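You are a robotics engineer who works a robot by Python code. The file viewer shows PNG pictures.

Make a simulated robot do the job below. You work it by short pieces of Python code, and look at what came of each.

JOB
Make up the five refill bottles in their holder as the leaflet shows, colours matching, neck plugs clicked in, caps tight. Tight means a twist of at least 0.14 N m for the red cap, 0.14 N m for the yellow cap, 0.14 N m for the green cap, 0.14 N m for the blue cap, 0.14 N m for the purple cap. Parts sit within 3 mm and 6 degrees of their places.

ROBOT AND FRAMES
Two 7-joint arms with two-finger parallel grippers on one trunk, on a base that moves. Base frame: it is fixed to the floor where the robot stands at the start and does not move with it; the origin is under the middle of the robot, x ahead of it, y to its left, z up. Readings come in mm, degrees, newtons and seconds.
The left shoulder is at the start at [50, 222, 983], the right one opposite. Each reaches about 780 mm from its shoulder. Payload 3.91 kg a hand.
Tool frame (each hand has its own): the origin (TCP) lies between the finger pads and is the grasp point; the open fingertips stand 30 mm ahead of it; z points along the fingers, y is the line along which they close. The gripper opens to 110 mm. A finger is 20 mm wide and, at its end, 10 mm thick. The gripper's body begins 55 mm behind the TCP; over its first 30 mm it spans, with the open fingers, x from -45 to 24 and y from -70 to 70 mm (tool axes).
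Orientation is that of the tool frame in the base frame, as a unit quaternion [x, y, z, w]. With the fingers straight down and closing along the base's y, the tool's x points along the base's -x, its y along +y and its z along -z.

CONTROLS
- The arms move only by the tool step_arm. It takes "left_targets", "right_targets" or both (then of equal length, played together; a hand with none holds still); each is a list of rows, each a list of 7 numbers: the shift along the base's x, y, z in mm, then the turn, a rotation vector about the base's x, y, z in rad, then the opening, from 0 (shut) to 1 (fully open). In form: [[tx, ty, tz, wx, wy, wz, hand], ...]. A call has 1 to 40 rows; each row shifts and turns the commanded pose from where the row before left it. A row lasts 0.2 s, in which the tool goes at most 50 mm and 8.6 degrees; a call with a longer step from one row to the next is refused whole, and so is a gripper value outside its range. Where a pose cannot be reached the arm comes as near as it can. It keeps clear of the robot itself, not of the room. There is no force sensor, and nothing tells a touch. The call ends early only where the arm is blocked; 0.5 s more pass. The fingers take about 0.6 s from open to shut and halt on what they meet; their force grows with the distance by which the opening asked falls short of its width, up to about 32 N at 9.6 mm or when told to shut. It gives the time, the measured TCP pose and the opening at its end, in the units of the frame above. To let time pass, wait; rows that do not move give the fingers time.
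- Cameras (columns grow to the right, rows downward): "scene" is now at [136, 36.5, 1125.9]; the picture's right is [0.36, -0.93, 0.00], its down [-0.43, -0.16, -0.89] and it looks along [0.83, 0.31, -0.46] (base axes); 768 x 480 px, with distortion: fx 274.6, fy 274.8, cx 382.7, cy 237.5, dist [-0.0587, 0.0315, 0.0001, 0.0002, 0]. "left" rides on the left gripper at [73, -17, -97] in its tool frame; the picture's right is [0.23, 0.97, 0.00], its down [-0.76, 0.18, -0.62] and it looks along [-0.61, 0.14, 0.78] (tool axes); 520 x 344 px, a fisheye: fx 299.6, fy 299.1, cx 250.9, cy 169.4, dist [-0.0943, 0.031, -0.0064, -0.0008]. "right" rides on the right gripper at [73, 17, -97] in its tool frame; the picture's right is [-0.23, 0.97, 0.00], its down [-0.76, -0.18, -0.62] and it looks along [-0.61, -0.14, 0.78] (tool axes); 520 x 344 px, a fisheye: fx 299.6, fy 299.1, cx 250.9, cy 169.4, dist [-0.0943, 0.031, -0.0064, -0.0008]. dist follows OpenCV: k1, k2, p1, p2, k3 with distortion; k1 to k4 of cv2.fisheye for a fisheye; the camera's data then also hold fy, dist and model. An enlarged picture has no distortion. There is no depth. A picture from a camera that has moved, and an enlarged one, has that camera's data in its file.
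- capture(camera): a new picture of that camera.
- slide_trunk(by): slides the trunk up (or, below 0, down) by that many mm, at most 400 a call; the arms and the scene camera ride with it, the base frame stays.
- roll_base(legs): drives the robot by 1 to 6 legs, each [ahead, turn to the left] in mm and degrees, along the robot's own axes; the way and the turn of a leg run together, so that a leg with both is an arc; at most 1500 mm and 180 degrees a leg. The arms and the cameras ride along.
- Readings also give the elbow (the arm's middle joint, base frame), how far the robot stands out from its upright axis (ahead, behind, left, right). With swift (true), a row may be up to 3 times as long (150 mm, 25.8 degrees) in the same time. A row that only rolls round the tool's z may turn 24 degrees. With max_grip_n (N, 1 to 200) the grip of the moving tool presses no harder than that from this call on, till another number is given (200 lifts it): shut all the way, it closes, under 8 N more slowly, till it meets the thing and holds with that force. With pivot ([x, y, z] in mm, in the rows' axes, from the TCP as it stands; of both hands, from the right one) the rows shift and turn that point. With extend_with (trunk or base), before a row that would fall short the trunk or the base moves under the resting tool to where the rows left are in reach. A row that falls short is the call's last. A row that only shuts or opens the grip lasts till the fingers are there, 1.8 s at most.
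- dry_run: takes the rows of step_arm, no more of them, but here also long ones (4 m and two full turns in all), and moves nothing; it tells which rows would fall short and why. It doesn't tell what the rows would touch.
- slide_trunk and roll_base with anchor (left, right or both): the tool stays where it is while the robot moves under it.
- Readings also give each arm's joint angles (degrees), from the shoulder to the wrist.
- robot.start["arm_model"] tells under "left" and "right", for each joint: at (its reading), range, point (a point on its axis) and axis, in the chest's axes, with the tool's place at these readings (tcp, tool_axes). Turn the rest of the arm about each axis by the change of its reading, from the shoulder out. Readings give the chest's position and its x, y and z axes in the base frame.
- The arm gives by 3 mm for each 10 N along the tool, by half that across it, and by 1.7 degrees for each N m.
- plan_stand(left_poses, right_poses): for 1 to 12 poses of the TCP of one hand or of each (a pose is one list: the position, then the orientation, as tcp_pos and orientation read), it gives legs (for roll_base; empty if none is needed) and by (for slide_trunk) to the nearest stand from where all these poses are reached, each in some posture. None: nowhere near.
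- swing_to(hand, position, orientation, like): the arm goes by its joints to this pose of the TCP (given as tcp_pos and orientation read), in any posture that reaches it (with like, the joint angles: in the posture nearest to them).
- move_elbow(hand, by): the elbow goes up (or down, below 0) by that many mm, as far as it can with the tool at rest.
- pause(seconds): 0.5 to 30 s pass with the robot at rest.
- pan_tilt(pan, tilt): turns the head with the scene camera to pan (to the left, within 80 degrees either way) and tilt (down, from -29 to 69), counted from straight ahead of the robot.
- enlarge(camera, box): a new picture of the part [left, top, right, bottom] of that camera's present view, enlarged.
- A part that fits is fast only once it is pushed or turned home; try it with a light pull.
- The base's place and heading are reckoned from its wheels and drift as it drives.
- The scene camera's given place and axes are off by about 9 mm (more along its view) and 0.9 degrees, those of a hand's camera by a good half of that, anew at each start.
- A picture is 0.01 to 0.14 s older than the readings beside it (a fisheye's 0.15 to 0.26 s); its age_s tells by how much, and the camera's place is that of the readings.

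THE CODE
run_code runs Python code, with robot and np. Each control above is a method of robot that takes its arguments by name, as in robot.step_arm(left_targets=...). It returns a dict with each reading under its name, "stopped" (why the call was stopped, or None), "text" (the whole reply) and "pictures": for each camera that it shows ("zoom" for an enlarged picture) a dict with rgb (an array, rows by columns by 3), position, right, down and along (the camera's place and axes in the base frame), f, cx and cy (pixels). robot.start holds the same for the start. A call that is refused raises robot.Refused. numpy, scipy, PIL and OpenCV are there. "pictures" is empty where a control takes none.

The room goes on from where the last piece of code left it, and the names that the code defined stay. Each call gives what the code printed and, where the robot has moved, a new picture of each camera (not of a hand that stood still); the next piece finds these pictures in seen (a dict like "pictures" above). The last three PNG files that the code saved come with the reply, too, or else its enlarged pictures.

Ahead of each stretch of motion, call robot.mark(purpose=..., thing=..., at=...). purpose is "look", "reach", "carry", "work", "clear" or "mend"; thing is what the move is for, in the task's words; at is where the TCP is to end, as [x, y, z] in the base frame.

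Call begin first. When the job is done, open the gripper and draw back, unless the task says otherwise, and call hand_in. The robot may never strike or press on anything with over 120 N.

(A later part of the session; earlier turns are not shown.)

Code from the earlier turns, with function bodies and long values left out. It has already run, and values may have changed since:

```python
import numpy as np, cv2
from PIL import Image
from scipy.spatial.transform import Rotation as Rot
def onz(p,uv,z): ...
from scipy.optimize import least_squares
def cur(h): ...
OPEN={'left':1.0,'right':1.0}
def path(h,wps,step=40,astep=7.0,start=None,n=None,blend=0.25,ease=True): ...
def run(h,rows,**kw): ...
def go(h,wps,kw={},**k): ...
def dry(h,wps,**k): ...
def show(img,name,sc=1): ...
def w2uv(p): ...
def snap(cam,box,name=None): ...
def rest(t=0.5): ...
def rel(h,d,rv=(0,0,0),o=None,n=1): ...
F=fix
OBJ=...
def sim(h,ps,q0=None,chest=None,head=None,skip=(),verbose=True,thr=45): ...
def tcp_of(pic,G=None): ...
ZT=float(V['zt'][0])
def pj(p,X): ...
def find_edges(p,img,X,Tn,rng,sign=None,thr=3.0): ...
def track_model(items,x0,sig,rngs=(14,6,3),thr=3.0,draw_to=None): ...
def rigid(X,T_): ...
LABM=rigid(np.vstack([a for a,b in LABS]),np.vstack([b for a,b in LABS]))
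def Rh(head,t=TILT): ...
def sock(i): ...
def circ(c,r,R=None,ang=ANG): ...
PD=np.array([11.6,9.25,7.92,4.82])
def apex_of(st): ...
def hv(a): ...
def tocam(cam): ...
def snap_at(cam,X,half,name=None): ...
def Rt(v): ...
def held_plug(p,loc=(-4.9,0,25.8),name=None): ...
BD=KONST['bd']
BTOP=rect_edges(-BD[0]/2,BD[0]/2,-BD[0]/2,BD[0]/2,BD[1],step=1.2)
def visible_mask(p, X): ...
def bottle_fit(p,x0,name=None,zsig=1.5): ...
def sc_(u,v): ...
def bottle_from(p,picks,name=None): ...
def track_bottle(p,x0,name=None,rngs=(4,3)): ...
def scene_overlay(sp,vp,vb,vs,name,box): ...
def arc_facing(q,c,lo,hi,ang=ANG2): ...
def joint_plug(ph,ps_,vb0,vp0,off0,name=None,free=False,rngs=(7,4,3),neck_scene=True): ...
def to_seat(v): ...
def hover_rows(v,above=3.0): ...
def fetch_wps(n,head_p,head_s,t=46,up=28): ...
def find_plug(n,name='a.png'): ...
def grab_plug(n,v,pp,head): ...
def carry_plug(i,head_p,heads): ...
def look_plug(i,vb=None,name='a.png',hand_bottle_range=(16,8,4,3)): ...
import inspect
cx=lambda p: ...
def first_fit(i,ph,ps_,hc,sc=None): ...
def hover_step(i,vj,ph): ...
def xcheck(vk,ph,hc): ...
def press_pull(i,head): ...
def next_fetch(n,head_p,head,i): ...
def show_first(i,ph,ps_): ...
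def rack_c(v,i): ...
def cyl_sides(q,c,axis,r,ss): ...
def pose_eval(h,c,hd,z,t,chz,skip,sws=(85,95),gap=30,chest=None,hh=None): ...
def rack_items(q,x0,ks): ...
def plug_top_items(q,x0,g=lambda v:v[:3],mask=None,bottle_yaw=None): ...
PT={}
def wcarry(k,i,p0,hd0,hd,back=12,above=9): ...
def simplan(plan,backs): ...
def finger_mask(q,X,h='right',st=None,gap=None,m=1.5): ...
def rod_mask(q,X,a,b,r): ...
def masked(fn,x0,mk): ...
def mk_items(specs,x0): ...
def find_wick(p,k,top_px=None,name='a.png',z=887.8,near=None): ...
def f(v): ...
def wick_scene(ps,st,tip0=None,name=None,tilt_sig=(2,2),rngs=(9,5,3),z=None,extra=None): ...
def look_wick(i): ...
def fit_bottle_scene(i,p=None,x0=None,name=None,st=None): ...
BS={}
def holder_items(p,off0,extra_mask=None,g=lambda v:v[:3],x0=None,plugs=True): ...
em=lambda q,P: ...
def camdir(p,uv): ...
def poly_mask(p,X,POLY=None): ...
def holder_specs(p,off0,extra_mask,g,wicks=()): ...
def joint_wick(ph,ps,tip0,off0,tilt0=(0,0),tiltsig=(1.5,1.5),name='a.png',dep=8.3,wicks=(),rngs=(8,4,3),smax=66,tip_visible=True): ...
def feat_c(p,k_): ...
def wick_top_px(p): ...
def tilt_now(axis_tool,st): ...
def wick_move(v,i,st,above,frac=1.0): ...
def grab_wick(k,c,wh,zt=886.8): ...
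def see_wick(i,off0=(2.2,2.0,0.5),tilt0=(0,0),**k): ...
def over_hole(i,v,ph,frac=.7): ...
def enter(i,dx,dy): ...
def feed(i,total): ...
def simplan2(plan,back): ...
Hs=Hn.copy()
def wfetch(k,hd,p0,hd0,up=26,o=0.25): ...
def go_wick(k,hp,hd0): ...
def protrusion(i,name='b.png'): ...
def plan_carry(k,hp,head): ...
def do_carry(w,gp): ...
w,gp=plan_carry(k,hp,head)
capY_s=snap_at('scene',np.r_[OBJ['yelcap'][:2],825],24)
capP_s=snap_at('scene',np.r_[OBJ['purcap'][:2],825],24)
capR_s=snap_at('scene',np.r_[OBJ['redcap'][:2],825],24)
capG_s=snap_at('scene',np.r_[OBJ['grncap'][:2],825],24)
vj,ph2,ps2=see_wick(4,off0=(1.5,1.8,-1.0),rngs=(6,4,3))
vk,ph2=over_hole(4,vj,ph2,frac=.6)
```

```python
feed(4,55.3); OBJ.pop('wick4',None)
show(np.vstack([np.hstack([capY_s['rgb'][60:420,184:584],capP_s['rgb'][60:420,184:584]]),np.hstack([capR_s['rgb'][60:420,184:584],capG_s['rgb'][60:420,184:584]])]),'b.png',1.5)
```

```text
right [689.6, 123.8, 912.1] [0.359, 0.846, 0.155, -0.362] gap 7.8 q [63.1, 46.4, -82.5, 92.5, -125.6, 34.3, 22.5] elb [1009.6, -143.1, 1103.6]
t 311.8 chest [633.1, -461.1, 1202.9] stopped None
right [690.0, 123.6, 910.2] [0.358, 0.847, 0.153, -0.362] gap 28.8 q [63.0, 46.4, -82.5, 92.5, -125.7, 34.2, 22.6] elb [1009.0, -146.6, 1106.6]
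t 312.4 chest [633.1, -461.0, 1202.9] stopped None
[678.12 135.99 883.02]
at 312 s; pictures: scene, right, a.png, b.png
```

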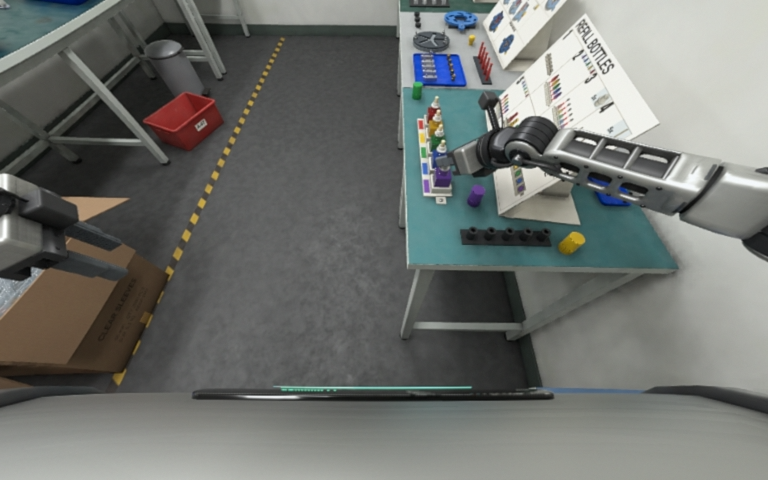

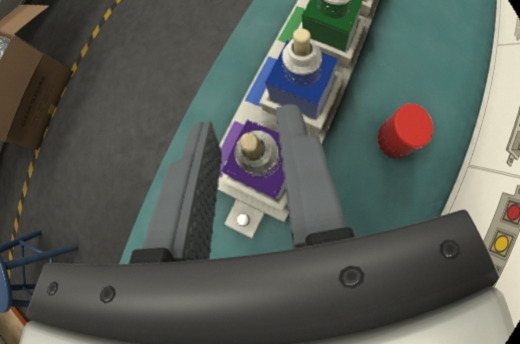

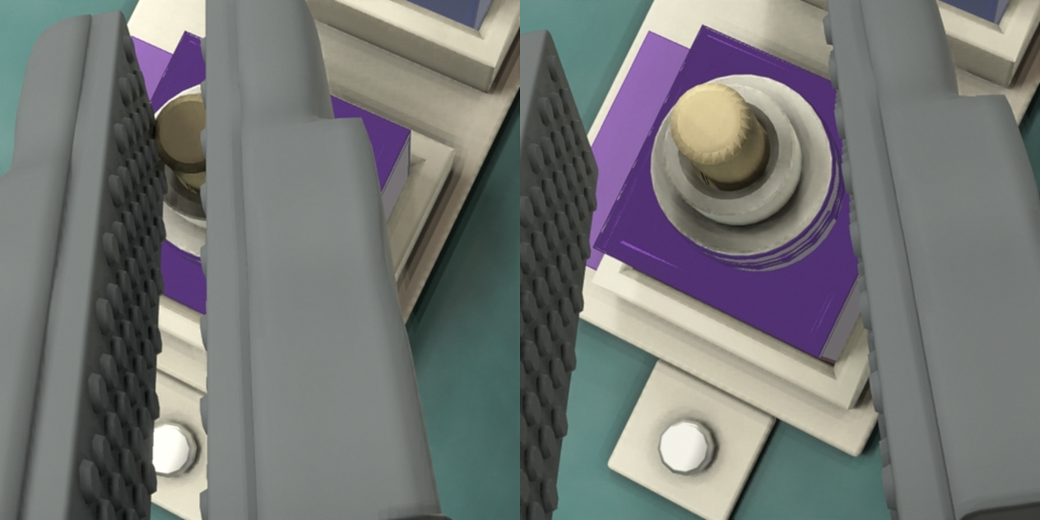

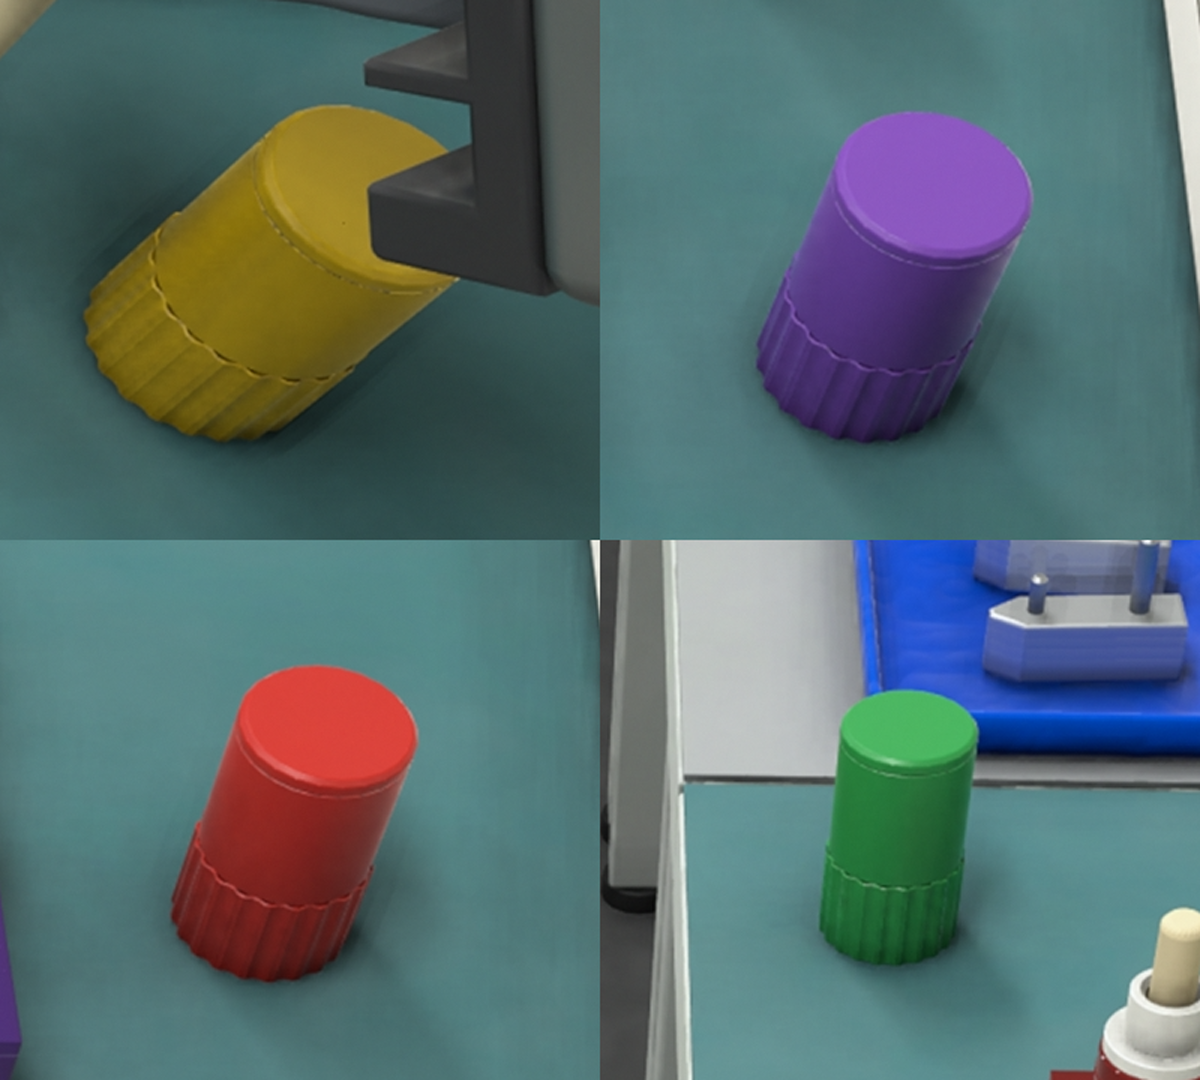

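```python
def cap_specs(q,x0,mk,C=lambda v:np.r_[v[:2],ZT],H=lambda v:v[2],r=lambda v:v[3],r2=lambda v:v[4],R=lambda v:np.eye(3),hr=17.5):
    c0=C(x0); ax=lambda v:R(v)[:,2]
    return [(q,'chroma',lambda v,a=arc_facing(q,c0,100,180): circ(C(v)+ax(v)*(H(v)-.8),r(v)-.15,R(v),a),mk),
            (q,'chroma',lambda v: cyl_sides(q,C(v),ax(v),r(v),np.arange(hr+5,44,1.5)),mk),
            (q,'chroma',lambda v: cyl_sides(q,C(v),ax(v),r2(v),np.arange(1,hr-2,2.)),mk),
            (q,'chroma',lambda v,a=arc_facing(q,c0,0,75): circ(C(v),r2(v)-.2,R(v),a),mk)]
CAP={}
allok=lambda X: np.ones(len(X),bool)
for nme,p,px in (('pur',capP_s,(184+(865-600)/1.5,60+375/1.5)),('red',capR_s,(184+265/1.5,60+(920-540)/1.5)),('grn',capG_s,(184+(890-600)/1.5,60+(925-540)/1.5))):
    q=F(p); c=onz(q,px,ZT); x0=np.r_[c[:2],47,14.6,15.3]
    v,info=track_model(mk_items(cap_specs(q,x0,allok),x0),x0,[5,5,5,1,1],rngs=(16,8,4,3),draw_to=nme+'.png'); CAP[nme]=v; print(nme,v,info,np.round(w2uv(v[:2]),1))
```

```text
pur [759.63 100.23  45.39  15.09  15.61] n=129 inl=128 rms=0.45 [ 163.2 -170.4]
red [745.5  207.75  45.22  14.99  15.68] n=128 inl=127 rms=0.35 [166.2 -62. ]
grn [576.03 523.05  45.88  14.82  15.48] n=129 inl=126 rms=0.34 [ 48.3 276. ]
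at 312 s; pictures: pur.png, red.png, grn.png
```

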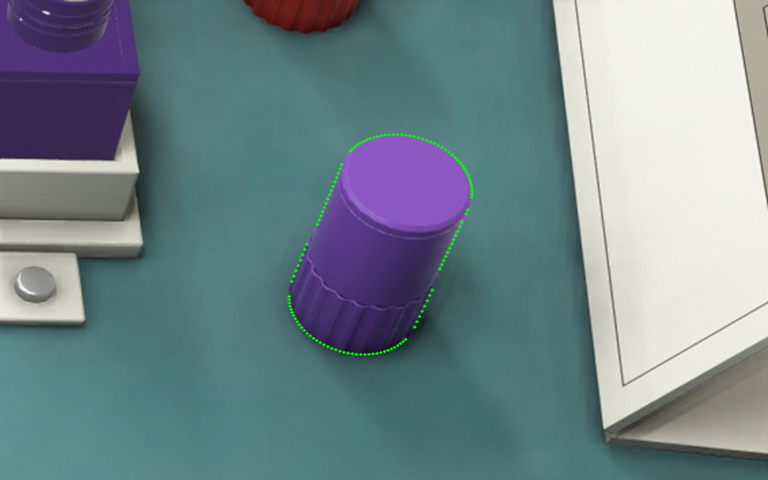

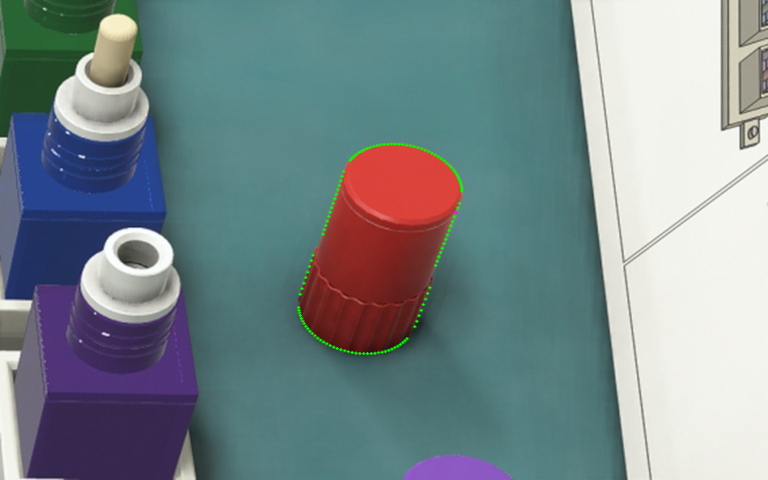

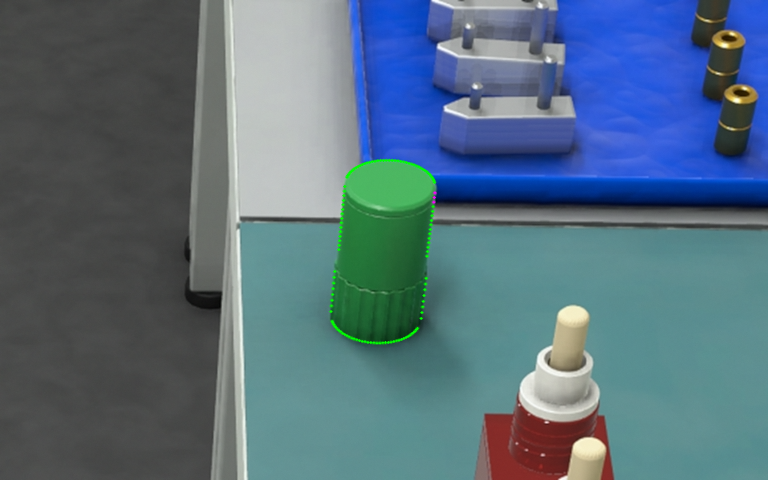

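```python
for n_,key in (('pur','purcap'),('red','redcap'),('grn','grncap')): OBJ[key][:2]=list(CAP[n_][:2])
for key in OBJ:
    if key.endswith('cap'): OBJ[key][2]=16; OBJ[key][3]=ZT+45.5
CH=45.5; GD=22.0   # cap height, depth of the fingertips below its top
def Rv(az): return Rh(az,0)
def cap_tcp(c,zb): return np.r_[c[:2],zb+CH-GD+30]
p0,R0=cur('right'); OPEN0=OPEN['right']; OPEN['right']=0.45
for az in (60,100,140,180,220,250):
    pg=cap_tcp(CAP['pur'],ZT); azs=np.linspace(134,az,4)
    w=[(p0+[0,0,28],),((p0+pg)/2+[0,0,62],Rh(azs[2],12)),(pg+[0,0,45],Rv(az)),(pg,)]
    print(az,end=' '); q,mg,wo,err=sim('right',path('right',w,step=48),skip=('purcap','sock4'),thr=45)
    ps=cap_tcp(PT[4],856); w=[(pg+[0,0,100],),(ps+[0,0,45],),(ps,)]
    print('   ',end=' '); q,mg,wo,err=sim('right',path('right',w,step=48,start=(pg,Rv(az))),q0=q,skip=('purcap','sock4'),thr=45)
OPEN['right']=OPEN0
```

```text
60 rows 16 end q [  65.   33.  -78.   69. -109.   81.   75.] swiv 100 margins [96. 56. 65. 48. 39. 29. 96.] err 0.0 {'leaf': (35, 15), 'sock3': (26, 0)}
    rows 7 end q [  73.   17.  -77.   51. -107.   86.   74.] swiv 104 margins [93. 40. 70. 49. 56. 23. 94.] err 0.0 {'leaf': (40, 0), 'sock3': (15, 6)}
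100 rows 12 end q [  70.   34.  -86.   69. -103.   77.   36.] swiv 93 margins [ 93.  57.  61.  49.  40.  33. 135.] err 0.0 {'leaf': (31, 11), 'sock3': (26, 0)}
    rows 7 end q [  77.   17.  -85.   51. -101.   83.   34.] swiv 97 margins [ 89.  40.  61.  49.  61.  27. 133.] err 0.0 {'leaf': (36, 0), 'sock3': (36, 6)}
140 rows 10 end q [ 73.  34. -92.  69. -99.  74.  -3.] swiv 88 margins [ 91.  57.  55.  49.  40.  37. 150.] err 0.0 {'leaf': (40, 9), 'sock3': (26, 0)}
    rows 7 end q [ 79.  17. -90.  51. -96.  81.  -5.] swiv 91 margins [ 87.  40.  55.  49.  65.  30. 167.] err 0.0 {'leaf': (44, 0), 'sock3': (15, 6)}
180 rows 13 end q [ 75.  34. -96.  69. -97.  72. -43.] swiv 85 margins [ 90.  57.  51.  49.  40.  38. 129.] err 0.0 {'sock3': (26, 0)}
    rows 7 end q [ 80.  17. -94.  51. -93.  79. -45.] swiv 88 margins [ 85.  40.  51.  49.  68.  31. 127.] err 0.0 {'sock3': (-2, 6)}
220 rows 17 end q [ 76.  33. -97.  69. -96.  72. -83.] swiv 84 margins [89. 56. 50. 49. 40. 37. 89.] err 0.0 {'leaf': (42, 16), 'sock3': (26, 0)}
    rows 7 end q [ 81.  17. -95.  51. -92.  79. -85.] swiv 87 margins [84. 40. 50. 49. 68. 32. 87.] err 0.0 {'sock3': (5, 6)}
250 rows 21 end q [  76.   33.  -97.   69.  -96.   72. -113.] swiv 84 margins [89. 55. 50. 49. 40. 34. 59.] err 0.0 {'leaf': (33, 20), 'sock3': (26, 0)}
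    rows 7 end q [  81.   17.  -94.   51.  -93.   79. -115.] swiv 87 margins [84. 40. 50. 49. 68. 32. 57.] err 0.0 {'leaf': (38, 0), 'sock3': (21, 6)}
at 312 s; pictures: none, as the robot has not moved
```

```python
az=225; pg=cap_tcp(CAP['pur'][:2]+[2,1.5],ZT)
p0,R0=cur('right')
w=[(p0+[0,0,30],),(p0*.6+pg*.4+[0,-4,72],Rh(170,18),0.40),(pg+[0,0,42],Rv(az),0.45)]
q,mg,wo,err=sim('right',path('right',w+[(pg,)],step=48,astep=8),skip=('purcap','sock4'),thr=45); print(dry('right',w+[(pg,)],step=48,astep=8))
ps=path('right',w,step=48,astep=8)
for a in ps: 
    tips=np.array([a[0]+a[1].apply([x,y*(55*a[2]+5),30]) for x in(-10,10) for y in(-1,1)]); print(np.round(a[0]),round(tips[:,2].min()),round(np.linalg.norm(tips[:,:2]-PT[4][:2],axis=1).min()))
```

```text
rows 16 end q [ 75.  34. -96.  68. -96.  72. -89.] swiv 85 margins [89. 57. 51. 49. 40. 38. 83.] err 0.0 {'leaf': (38, 15), 'sock3': (27, 0)}
every row is in reach
every row is in reach
[690. 124. 910.] 882 17
[690. 124. 930.] 902 17
[693. 122. 942.] 913 19
[698. 120. 946.] 915 20
[703. 118. 949.] 918 23
[707. 116. 952.] 920 24
[712. 114. 956.] 923 26
[717. 112. 959.] 927 28
[722. 110. 955.] 924 31
[727. 109. 947.] 915 34
[733. 108. 939.] 907 37
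[739. 107. 931.] 899 41
[744. 105. 923.] 891 45
[750. 104. 915.] 883 49
[755. 103. 907.] 876 54
[760. 102. 900.] 870 59
[762. 102. 897.] 867 61
at 312 s; pictures: scene
```

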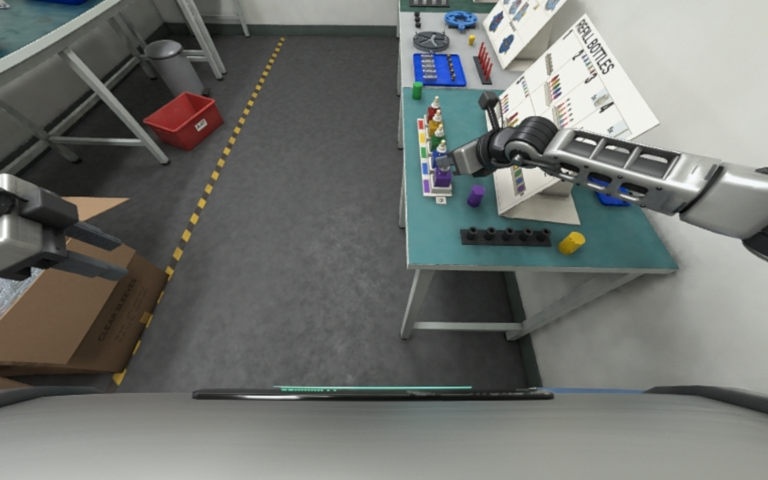

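```python
robot.mark(purpose='reach',thing='purple cap',at=list(map(float,pg)))
go('right',w,step=48,astep=8); rest()
CR,CR2=15.0,15.6
def find_cap(h,c0,name='a.png',zb=ZT,half=62,rngs=(22,10,5,3),free=False):
    p=snap_at(h,np.r_[c0[:2],zb+25],half); q=F(p); st=tcp_of(p); x0=np.r_[c0[:2],zb,CR,CR2]
    def fm(X):
        L=st[1].inv().apply(X-st[0]); o=st[1].inv().apply(q['position']-st[0]); t=(-55-o[2])/(L[:,2]-o[2])
        return finger_mask(q,X,h=h,st=st,m=1.0)&((o[0]+(L[:,0]-o[0])*t)>27)
    sp=cap_specs(q,x0,fm,C=lambda v:v[:3],H=lambda v:CH,r=lambda v:v[3],r2=lambda v:v[4])
    v,info=track_model(mk_items(sp,x0),x0,[6,6,3 if free else .02,.05,.1],rngs=rngs,draw_to=name,thr=2); print('cap',v,info,'in tool',st[1].inv().apply(v[:3]+[0,0,CH]-st[0])); return v,p
v,pc=find_cap('right',pg,free=True)
protrusion(4,'b.png')
```

```text
right [759.7, 103.0, 898.9] [-0.381, 0.925, -0.001, -0.002] gap 49.3 q [79.0, 35.2, -94.0, 71.8, -95.2, 77.3, -87.4] elb [954.4, -101.9, 1152.2]
t 316.0 chest [633.1, -461.4, 1203.0] stopped None
cap [762.52 103.8  802.77  15.01  15.58] n=127 inl=106 rms=0.48 in tool [-1.14 -2.16 51.01]
4 [675.72 134.99 878.51  14.66] n=157 inl=142 rms=0.57
at 316 s; pictures: scene, right, a.png, b.png
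```

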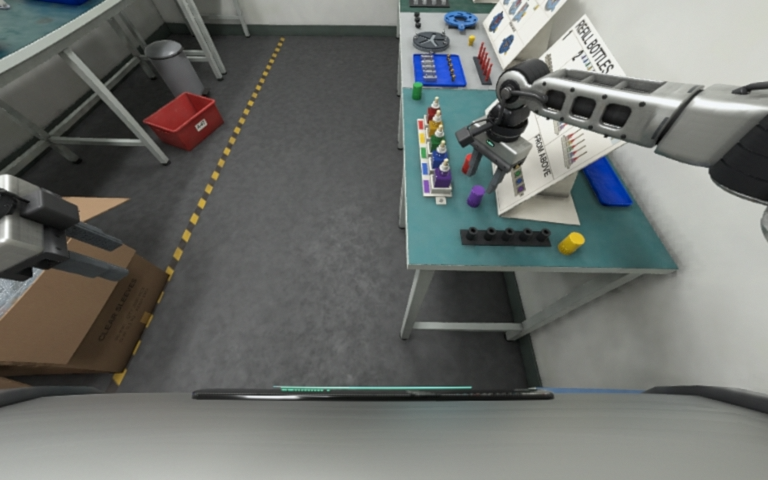

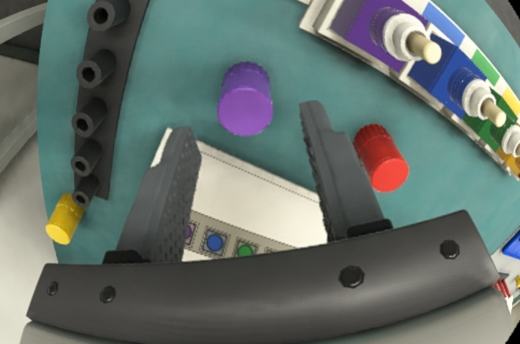

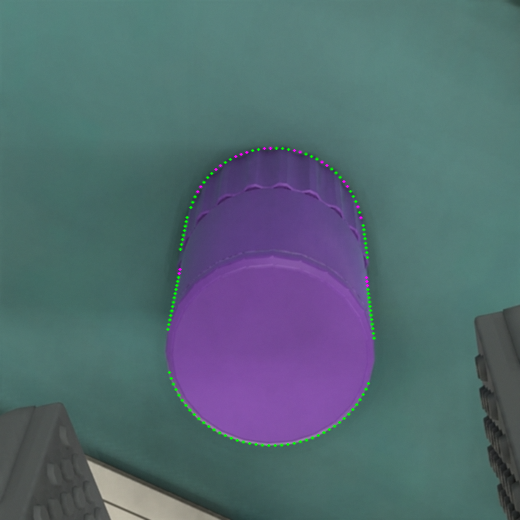

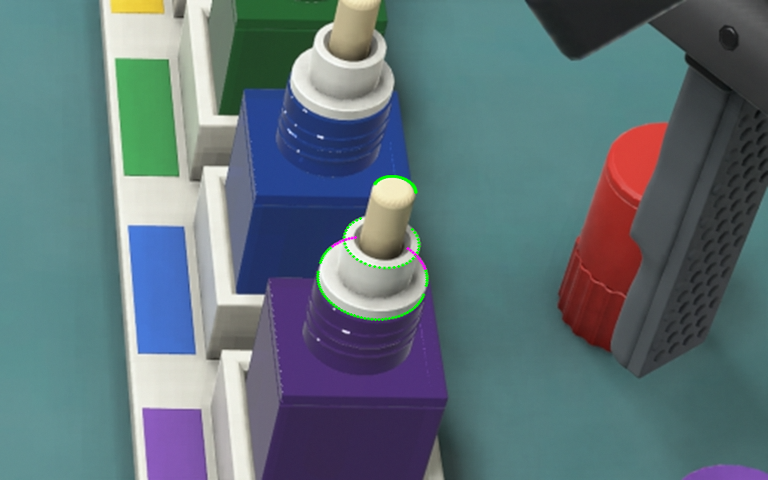

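```python
def down_to_cap(h,v,pc):
    st=tcp_of(pc); d=v[:3]+[0,0,CH]-st[1].apply([0,0,30-GD])-st[0]
    z=st[1].apply([0,0,-1]); print('tool lean',np.degrees([-z[1],z[0]]),d)
    run(h,rel(h,d*[.6,.6,.3])+rel(h,d*[.4,.4,.38])+rel(h,d*[0,0,.22])+rel(h,d*[0,0,.1])); rest()
    v2,p2=find_cap(h,v,zb=v[2],name='b.png',half=72,rngs=(14,7,4,3),free=True); return v2,p2
v2,pc2=down_to_cap('right',v,pc)
```

```text
tool lean [-0.11  0.21] [  2.17  -0.82 -43.01]
right [762.0, 101.0, 855.5] [-0.38, 0.925, -0.001, -0.001] gap 49.3 q [74.6, 33.5, -95.1, 68.1, -96.9, 72.7, -88.5] elb [946.8, -103.4, 1136.0]
t 317.5 chest [633.2, -461.3, 1203.0] stopped None
cap [762.15 104.53 801.08  14.99  15.63] n=129 inl=101 rms=0.52 in tool [-1.29  0.45  8.32]
at 318 s; pictures: scene, right, b.png
```

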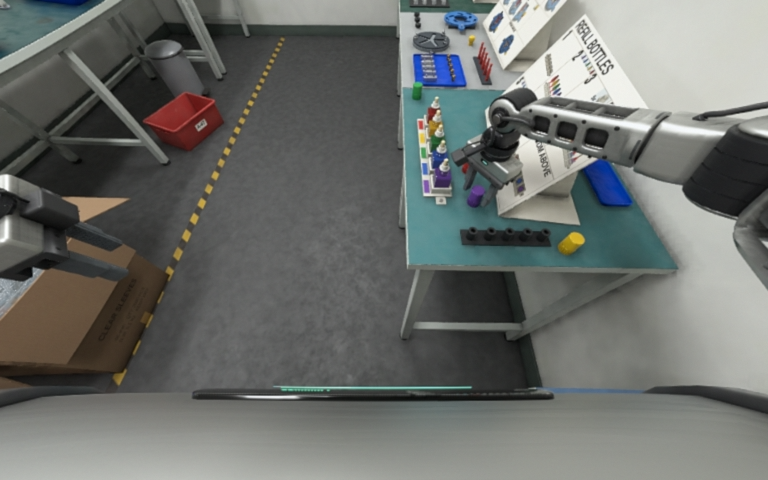

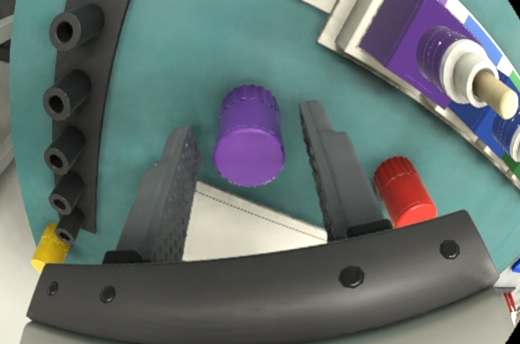

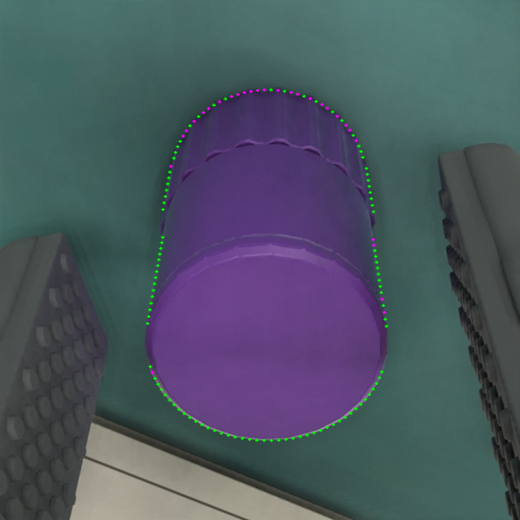

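```python
def close_on_cap(h,v2,pc2,force=16):
    st=tcp_of(pc2); l=st[1].inv().apply(v2[:3]+[0,0,CH]-st[0]); e=st[1].apply([l[0]*.85,l[1],0])
    r=run(h,(rel(h,e) if np.abs(l[:2]).max()>.5 else [])+rel(h,(0,0,0),o=0.0),max_grip_n=force); rest(); return r
r=close_on_cap('right',v2,pc2)
v3,pc3=find_cap('right',v2,zb=v2[2],half=72,rngs=(14,7,4,3),free=True)
p0,R0=cur('right'); OPEN['right']=0.28; az=299
ps=cap_tcp(PT[4][:2]+[2,2],897.5)
w=[(p0+[0,0,30],Rv(230)),(np.r_[p0[:2]*.65+ps[:2]*.35,ps[2]+5],Rv(270)),(ps,Rv(az))]
q,mg,wo,err=sim('right',path('right',w+[(ps-[0,0,42],)],step=48,astep=8),skip=('purcap',),thr=45); print(dry('right',w+[(ps-[0,0,42],)],step=48,astep=8))
pp_=[(ps-[0,0,42],Rv(az-a),0.28) for a in range(0,331,10)]
sim('right',pp_,q0=q,skip=('purcap','sock4'),thr=60)
OPEN['right']=0.0
```

```text
right [762.6, 102.6, 856.5] [-0.38, 0.925, 0.0, -0.002] gap 29.3 q [74.7, 33.5, -95.0, 67.7, -96.8, 72.7, -88.9] elb [946.2, -102.0, 1133.3]
t 319.3 chest [633.2, -461.3, 1203.0] stopped None
cap [761.8  103.81 800.57  15.21  15.63] n=95 inl=70 rms=0.63 in tool [-0.03  0.13  9.59]
rows 12 end q [  81.   17.  -94.   50.  -93.   79. -165.] swiv 88 margins [85. 40. 52. 48. 68. 32.  7.] err 0.0 {'sock3': (25, 11), 'sock4': (-13, 11)}
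every row is in reach
every row is in reach
rows 33 end q [ 78.  17. -88.  50. -98.  82. 165.] swiv 93 margins [89. 40. 53. 48. 66. 33.  7.] err 0.0 {'sock3': (5, 28)}
at 320 s; pictures: scene, right, a.png
```

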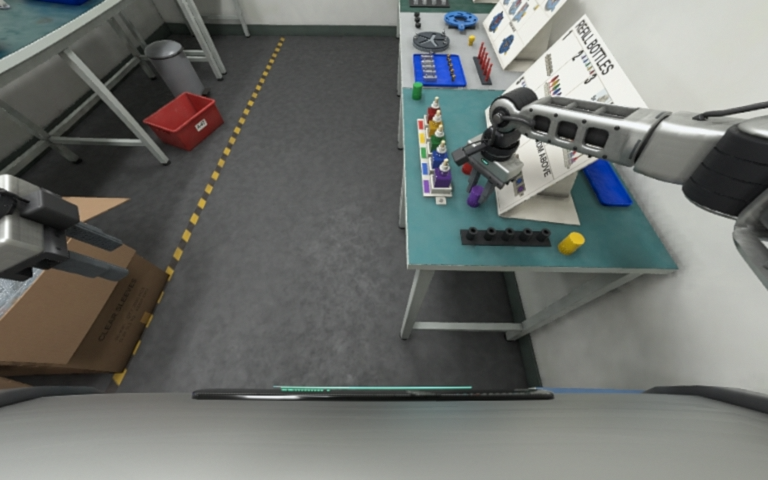

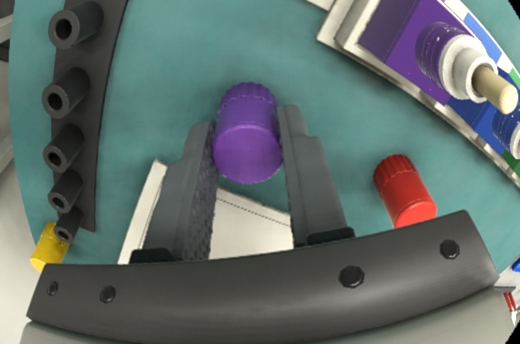

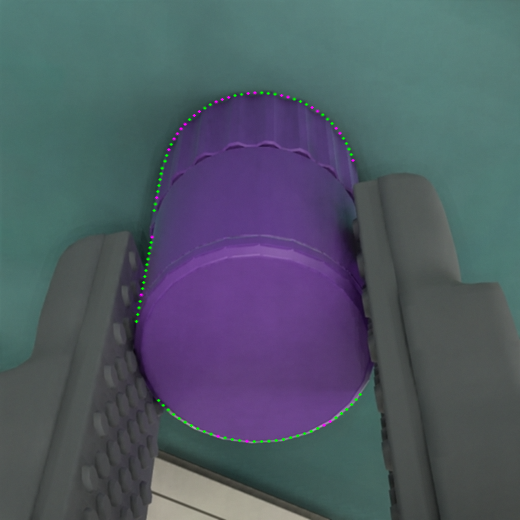

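```python
robot.mark(purpose='carry',thing='purple cap',at=list(map(float,ps-[0,0,42])))
ps=ps-[0,0,1]; w[-1]=(ps,Rv(az))
go('right',w,step=48,astep=8); rest()
def look_cap(h,i,half=84):
    st=cur(h); return snap_at(h,st[0]+[0,0,-62],half),snap_at('scene',PT[i]+[0,0,10],40)
ph,ps_=look_cap('right',4)
show(np.hstack([ph['rgb'],np.pad(ps_['rgb'],((0,40),(0,0),(0,0)))]),'a.png')
rows=[[0,0,-42,0,0,0,0]]+[[0,0,0,0,0,-np.radians(22),0]]*15
print(robot.dry_run(right_targets=rows)['text'][:600])
```

```text
right [679.6, 137.0, 949.3] [0.862, -0.506, 0.001, 0.001] gap 29.1 q [84.5, 18.2, -93.5, 53.1, -90.9, 82.8, -164.2] elb [868.3, -76.6, 1176.2]
t 322.5 chest [633.1, -461.4, 1205.0] stopped None
every row is in reach
at 323 s; pictures: scene, right, a.png
```

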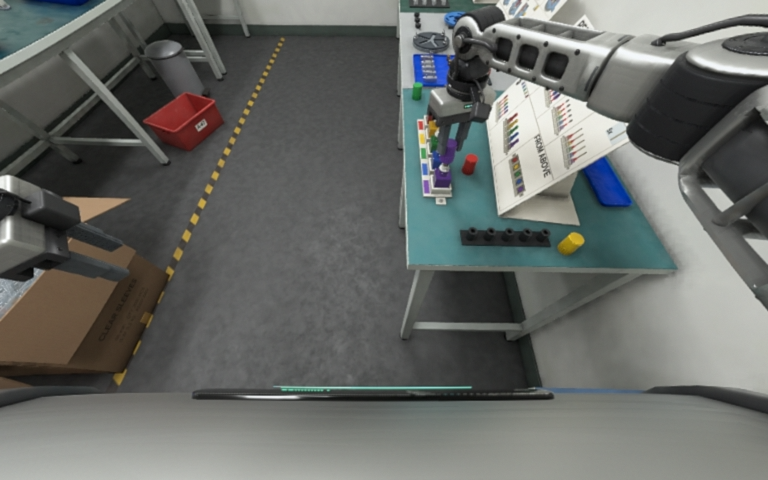

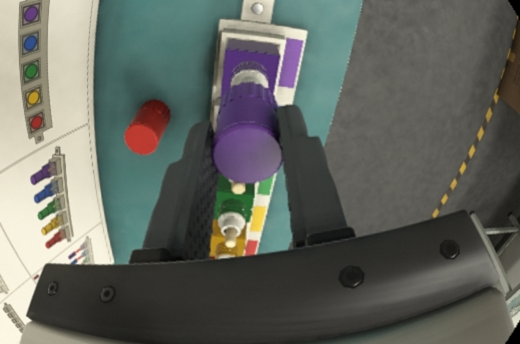

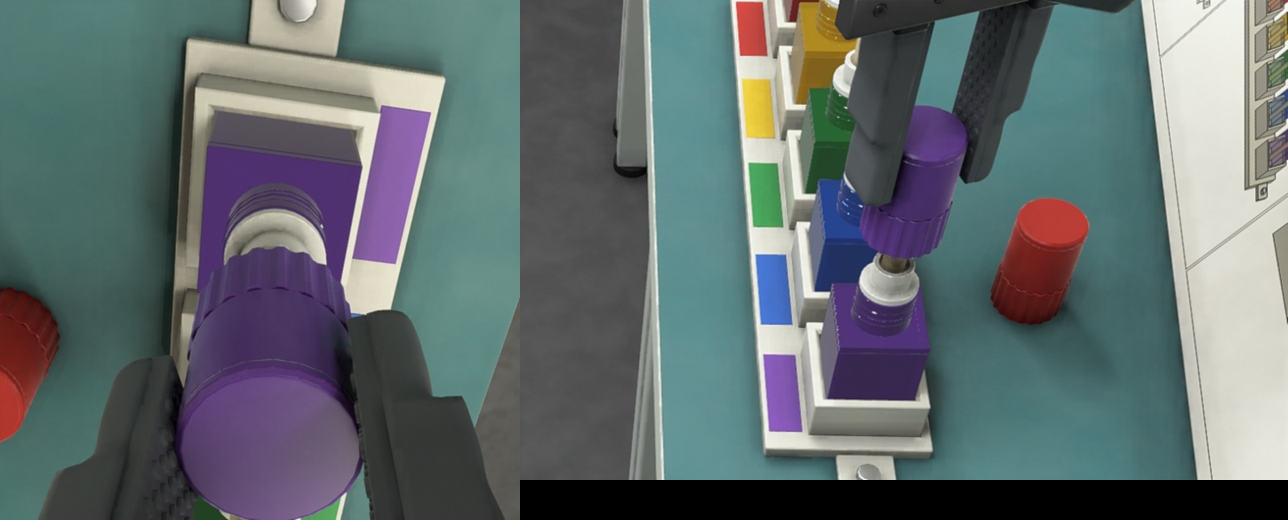

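```python
def robust_fit(its,x0,priors,name=None,rngs=(10,5,3),nmax=16,thr=2,start=None):
    v=x0.copy()
    for rng in rngs:
        Fd=[find_edges(p,feat_c(p,k_),*m(v),rng,sg,thr) for p,k_,m,sg in its]; fs=max(.7,rng/4)
        def f(v):
            e=[((pj(p,m(v)[0])-uv)*n).sum(1)[ok] for (p,k_,m,_),(ok,uv,n) in zip(its,Fd)]
            e=np.concatenate([np.sign(a)*np.sqrt(np.log1p((a/fs)**2))*fs/.5*min(1,(nmax/max(len(a),1))**.5) for a in e])
            return np.r_[e,priors(v)]
        s=least_squares(f,v); v=s.x
    sd=np.sqrt(np.diag(np.linalg.inv(s.jac.T@s.jac))); ims={}; ng=nt=0
    for (p,k_,m,_),(ok,uv,n) in zip(its,Fd):
        im=ims.setdefault(id(p['rgb']),p['rgb'].copy()); q_=pj(p,m(v)[0]); good=ok&(np.abs(((q_-uv)*n).sum(1))<1.5); ng+=good.sum(); nt+=len(good)
        for a_,gd in zip(q_,good):
            if np.abs(a_).max()<3000: cv2.circle(im,(int(a_[0]*16),int(a_[1]*16)),14,(0,255,0) if gd else (255,0,255),-1,cv2.LINE_AA,4)
    if name: L_=list(ims.values()); Hh=max(a_.shape[0] for a_ in L_); show(np.hstack([np.pad(a_,((0,Hh-a_.shape[0]),(0,0),(0,0))) for a_ in L_]),name)
    return v,sd,(int(ng),nt)
def cyl_hidden(q,X,c,r,h_):
    """True where the upright cylinder (bottom centre c) does NOT hide X"""
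    d=q['position']-X; d/=np.linalg.norm(d,axis=1)[:,None]; P=X[:,None]+d[:,None]*np.arange(2.5,140,1.)[None,:,None]-c
    return ~((np.hypot(P[...,0],P[...,1])<r)&(P[...,2]>0)&(P[...,2]<h_)).any(1)
def hand_mask(p,h):
    q=F(p); st=tcp_of(p)
    def fm(X):
        L=st[1].inv().apply(X-st[0]); o=st[1].inv().apply(q['position']-st[0]); t=(-55-o[2])/(L[:,2]-o[2]); uv=pj(q,X); h_,w_=p['rgb'].shape[:2]
        return finger_mask(q,X,h=h,st=st,m=1.0)&((o[0]+(L[:,0]-o[0])*t)>27)&(uv[:,0]>4)&(uv[:,0]<w_-4)&(uv[:,1]>4)&(uv[:,1]<h_-4)
    return fm
def joint_cap(h,i,ph,ps,loc,off0,b0=None,name='a.png',rngs=(12,6,3),scene_ok=True):
    """v: bottle x,y,yaw | cap bottom xyz | tilts | off xyz   (scene frame)"""
    qh,qs=F(ph),F(ps); st=tcp_of(ph); z=st[1].apply([0,0,-1]); t0=np.degrees([-z[1],z[0]]); off0=np.array(off0,float)
    b0=np.r_[BS[i][:2],BS[i][3]] if b0 is None else b0; x0=np.r_[b0,st[0]+st[1].apply(np.array(loc)+[0,0,CH])-off0,t0,off0]; zb=BS[i][2]
    B=lambda v:np.r_[v[:2],zb]; RR=lambda v:Rt(v[6:8]); X,T_=BTOP; sp=[]
    for q,o,mk0 in ((qh,lambda v:v[8:11],hand_mask(ph,h)),(qs,lambda v:0*v[:3],lambda P: finger_mask(qs,P,h=h,st=(st[0]-off0,st[1]),m=2.5))):
        c0=x0[3:6]+o(x0); bb=B(x0)+o(x0)
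        if q is qs and not scene_ok: continue
        sp+=cap_specs(q,x0,mk0,C=lambda v,o=o:v[3:6]+o(v),H=lambda v:CH,r=lambda v:CR,r2=lambda v:CR2,R=RR)
        mk=lambda P,q=q,c0=c0,mk0=mk0: mk0(P)&cyl_hidden(q,P,c0-[0,0,1.5],17.2,CH+3)
        m=rigid(X,T_); P0,T0=m(np.r_[bb,x0[2]]); nr=np.c_[T0[:,1],-T0[:,0],0*T0[:,0]]
        sp.append((q,'chroma',lambda v,o=o: m(np.r_[B(v)+o(v),v[2]]),lambda P,q=q,nr=nr,bb=bb,mk=mk: mk(P)&(((q['position']-P)*nr).sum(1)<-3)&cyl_hidden(q,P,bb+[0,0,44],13.5,30)))
        sp.append((q,'chroma',lambda v,o=o,a=arc_facing(q,bb,0,85): circ(B(v)+o(v)+[0,0,61.15],PD[0]-.05,None,a),mk))
        if q is qh:
            XL,TL=LABM(Hs); sp.append((q,'chroma',lambda v:(XL+v[8:11],TL),lambda P,mk=mk: mk(P)&np.all([cyl_hidden(qh,P,BS[j][:3]+off0,24,46) for j in range(5)],0)))
    def pri(v):
        top=st[1].inv().apply(v[3:6]+v[8:11]+RR(v)[:,2]*CH-st[0])
        return np.r_[(v[:3]-b0)/[1.5,1.5,2],(v[6:8]-t0)/.7,(v[8:11]-off0)/[3,3,2],(top-loc)/[1.2,.5,1.2]]
    v,sd,info=robust_fit(mk_items(sp,x0),x0,pri,name,rngs)
    top=st[1].inv().apply(v[3:6]+v[8:11]+RR(v)[:,2]*CH-st[0])
    print('bottle',v[:3],'cap',v[3:6],'tilt',v[6:8],'off',v[8:11],'in tool',top,info,'sd',sd[3:8]); print('to axis',v[:2]-v[3:5],'above shoulder',round(v[5]-zb-BD[1],2)); return v,top
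vj,loc=joint_cap('right',4,ph,ps_,(-0.2,0.1,8.6),(2,2,0))
```

```text
bottle [675.56 134.6    8.74] cap [675.09 136.65 893.87] tilt [0.04 0.58] off [1.55 2.16 1.06] in tool [ 0.27 -0.1   8.9 ] (327, 364) sd [0.04 0.1  0.11 0.21 0.07]
to axis [ 0.48 -2.05] above shoulder 43.02
at 323 s; pictures: a.png
```

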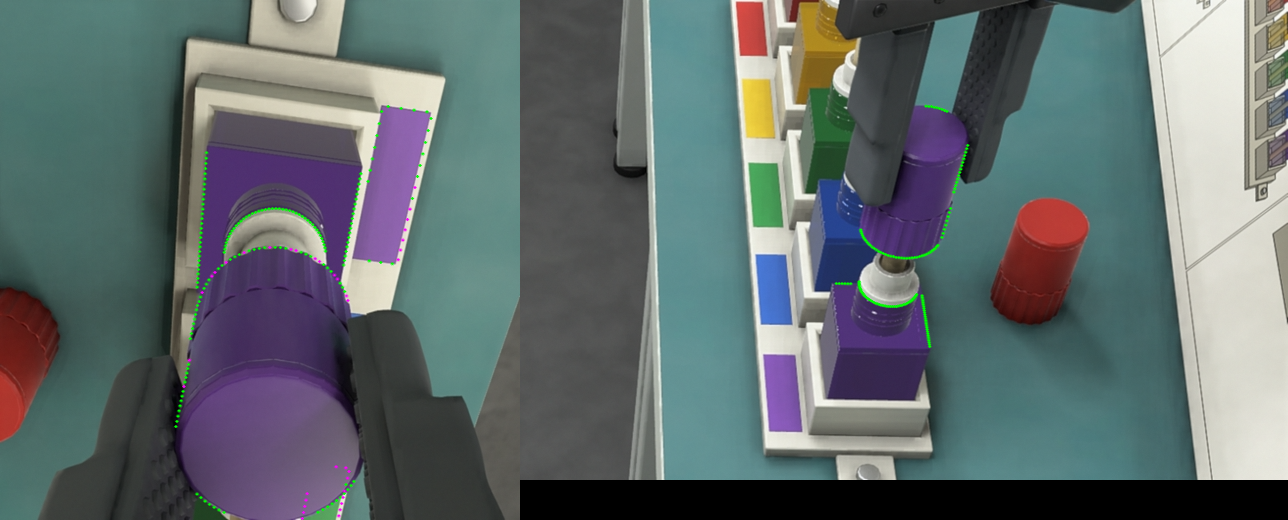

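```python
def cap_to(h,i,v,loc,zbot,tiltfrac=.6):
    d=np.r_[v[:2]-v[3:5],zbot-v[5]]; rv=-np.radians([v[6],v[7],0])*tiltfrac; arm=np.array([0,0,CH+loc[2]]); d=d+Rot.from_rotvec(rv).apply(arm)-arm
    run(h,rel(h,d*[.7,.7,.3],rv*.7)+rel(h,d*[.3,.3,.45],rv*.3)+rel(h,d*[0,0,.25])); rest()
    ph,ps=look_cap(h,i); st=tcp_of(ph)
    off=st[0]+st[1].apply(loc+[0,0,CH])-np.r_[v[:2],zbot]
    vk,l=joint_cap(h,i,ph,ps,loc,off,b0=v[:3],rngs=(9,5,3)); return vk,l,ph,ps
vk,loc,ph,ps_=cap_to('right',4,vj,loc,872.0)
```

```text
right [678.5, 134.5, 927.6] [0.862, -0.507, 0.0, 0.001] gap 29.1 q [82.4, 18.2, -94.2, 53.4, -91.8, 80.6, -163.6] elb [867.3, -80.5, 1166.0]
t 323.9 chest [633.1, -461.4, 1205.0] stopped None
bottle [675.48 135.09   8.52] cap [675.5  132.49 871.84] tilt [-0.58  0.41] off [1.91 3.04 1.05] in tool [0.45 0.03 8.65] (217, 250) sd [0.05 0.12 0.13 0.23 0.07]
to axis [-0.03  2.59] above shoulder 21.0
at 324 s; pictures: scene, right, a.png
```

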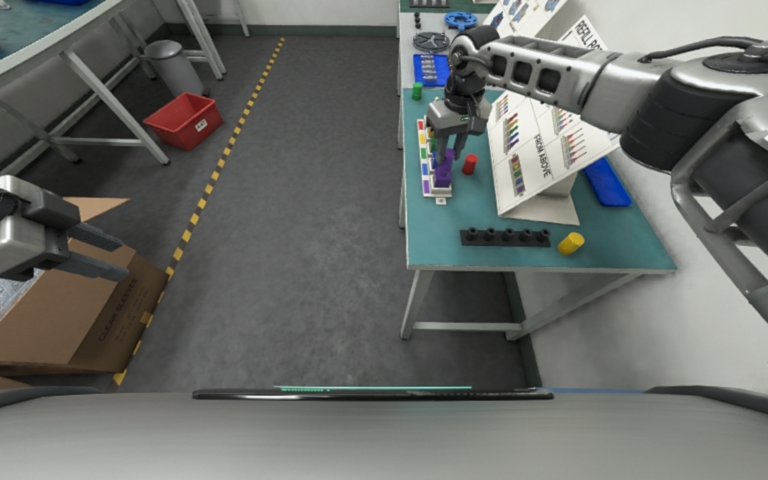

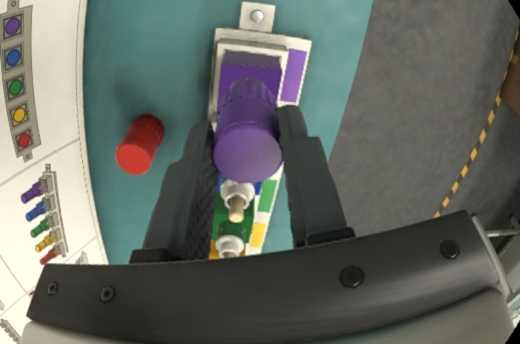

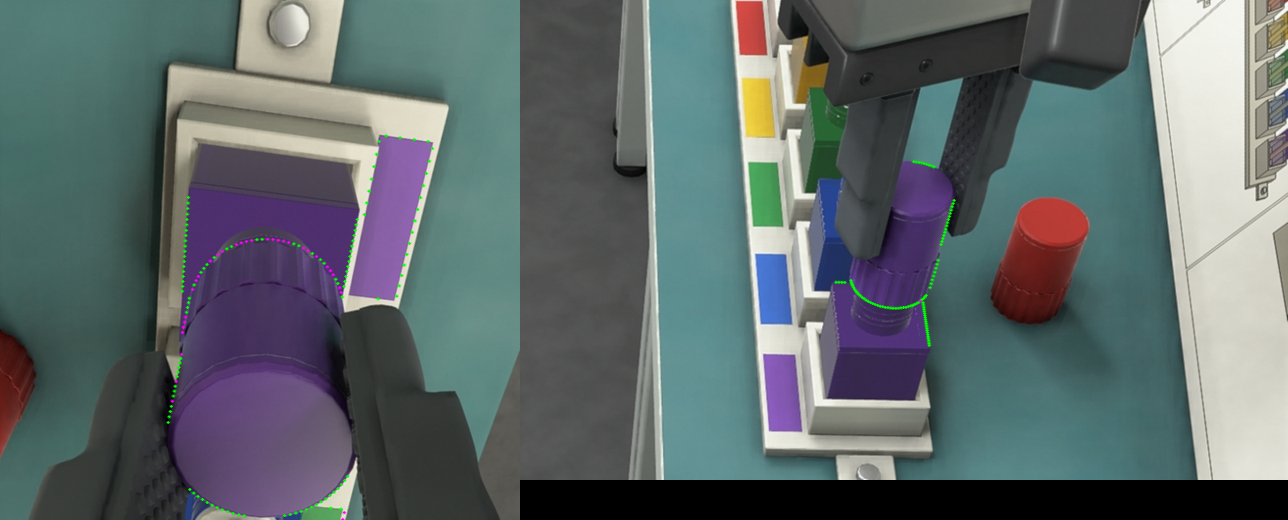

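```python
src=inspect.getsource(joint_cap)
src=src.replace("        if q is qh:\n","        if q is qh:\n            sp.append((q,'chroma',lambda v,o=o: m(np.r_[B(v)+o(v),v[2]]),lambda P,q=q,nr=nr,mk=mk: mk(P)&(((q['position']-P)*nr).sum(1)>15)))\n")
src_joint_cap=src; exec(src)
vk,l2=joint_cap('right',4,ph,ps_,loc,vk[8:11],b0=vk[:3],rngs=(6,4,3))
show(cv2.resize(np.array(Image.open('a.png'))[100:330,150:400],None,fx=4,fy=4,interpolation=cv2.INTER_CUBIC),'b.png')
```

```text
bottle [675.63 134.45   8.57] cap [675.56 132.87 871.63] tilt [-0.24  0.38] off [1.86 2.97 1.16] in tool [0.41 0.03 8.75] (242, 272) sd [0.05 0.11 0.13 0.22 0.07]
to axis [0.07 1.57] above shoulder 20.78
at 324 s; pictures: a.png, b.png
```

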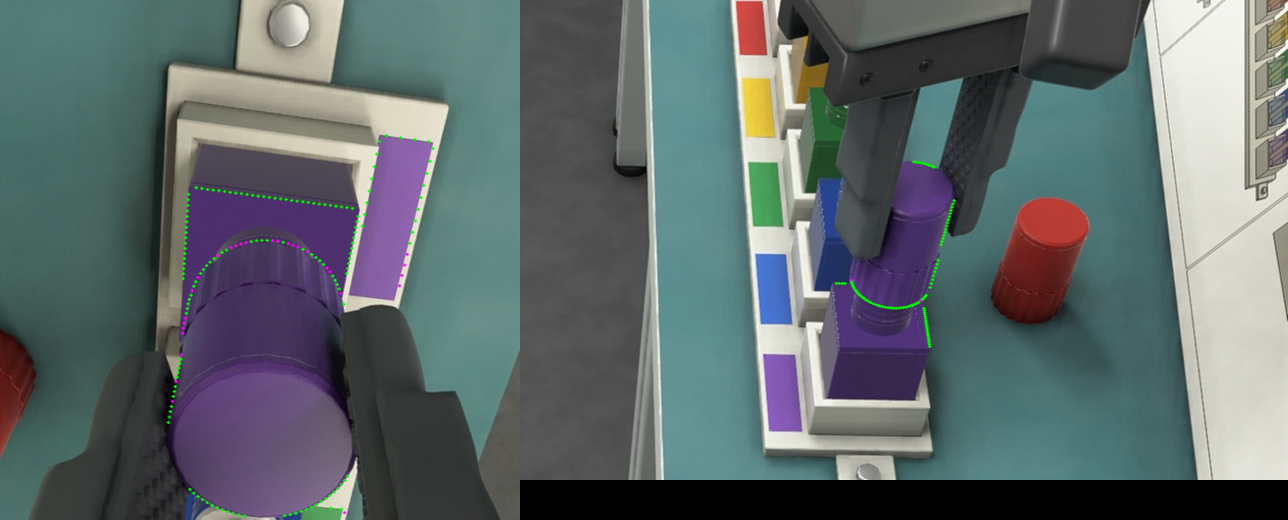

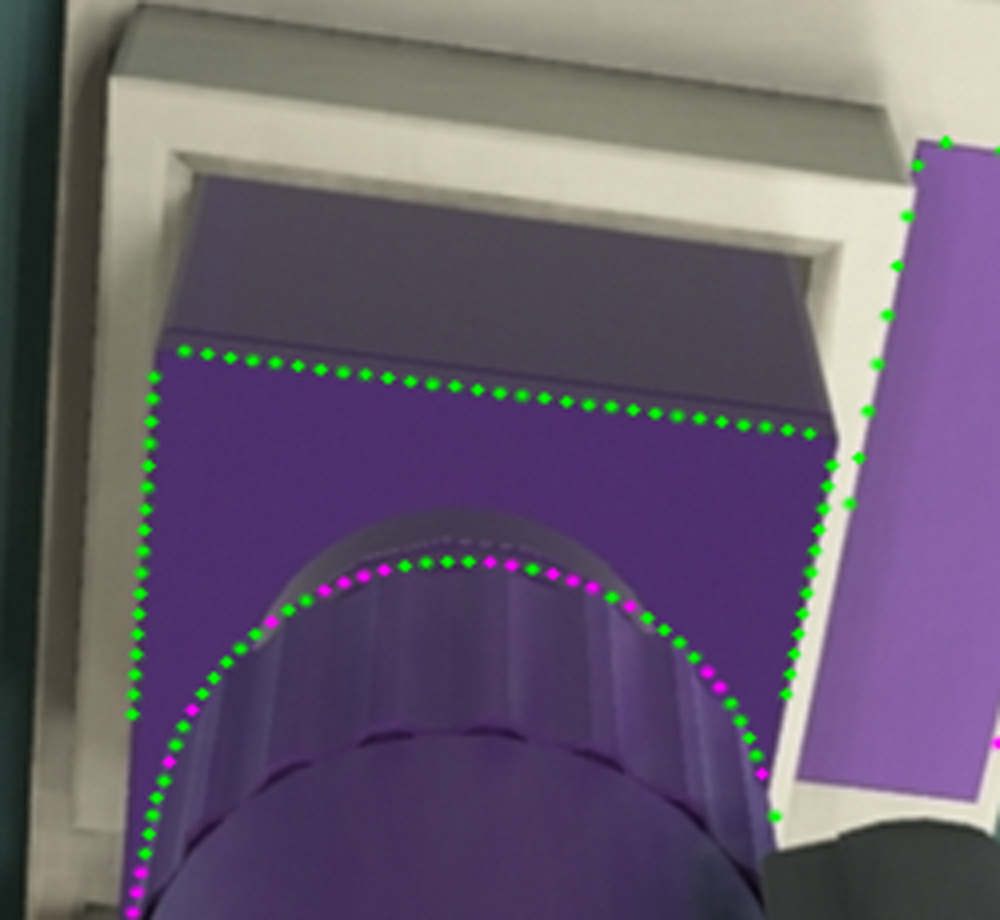

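```python
run('right',rel('right',(0.1,1.25,-1))+rel('right',(0,0,-10),n=3)); rest()
def cap_state(h,i,v,loc,dz,name='a.png'):
    ph,ps=look_cap(h,i); st=tcp_of(ph); off=st[0]+st[1].apply(loc+[0,0,CH])-np.r_[v[:2],v[5]+dz]
    vk,l=joint_cap(h,i,ph,ps,loc,off,b0=v[:3],rngs=(9,5,3),name=name); return vk,l,ph,ps
vk,l2,ph,ps_=cap_state('right',4,vk,loc,-11)
pz=snap_at('scene',PT[4]+[0,0,-15],18,'b.png')
```

```text
right [678.7, 135.8, 917.4] [0.862, -0.507, 0.001, 0.002] gap 29.1 q [81.4, 17.1, -94.3, 50.9, -91.9, 79.8, -165.0] elb [862.6, -77.7, 1159.5]
t 325.7 chest [633.1, -461.8, 1205.0] stopped None
bottle [675.88 135.71   8.68] cap [675.93 135.25 861.65] tilt [-1.18 -0.  ] off [2.59 1.79 0.47] in tool [ 0.03 -0.06  8.8 ] (229, 268) sd [0.05 0.1  0.13 0.23 0.07]
to axis [-0.05  0.46] above shoulder 10.81
at 326 s; pictures: scene, right, a.png, b.png
```

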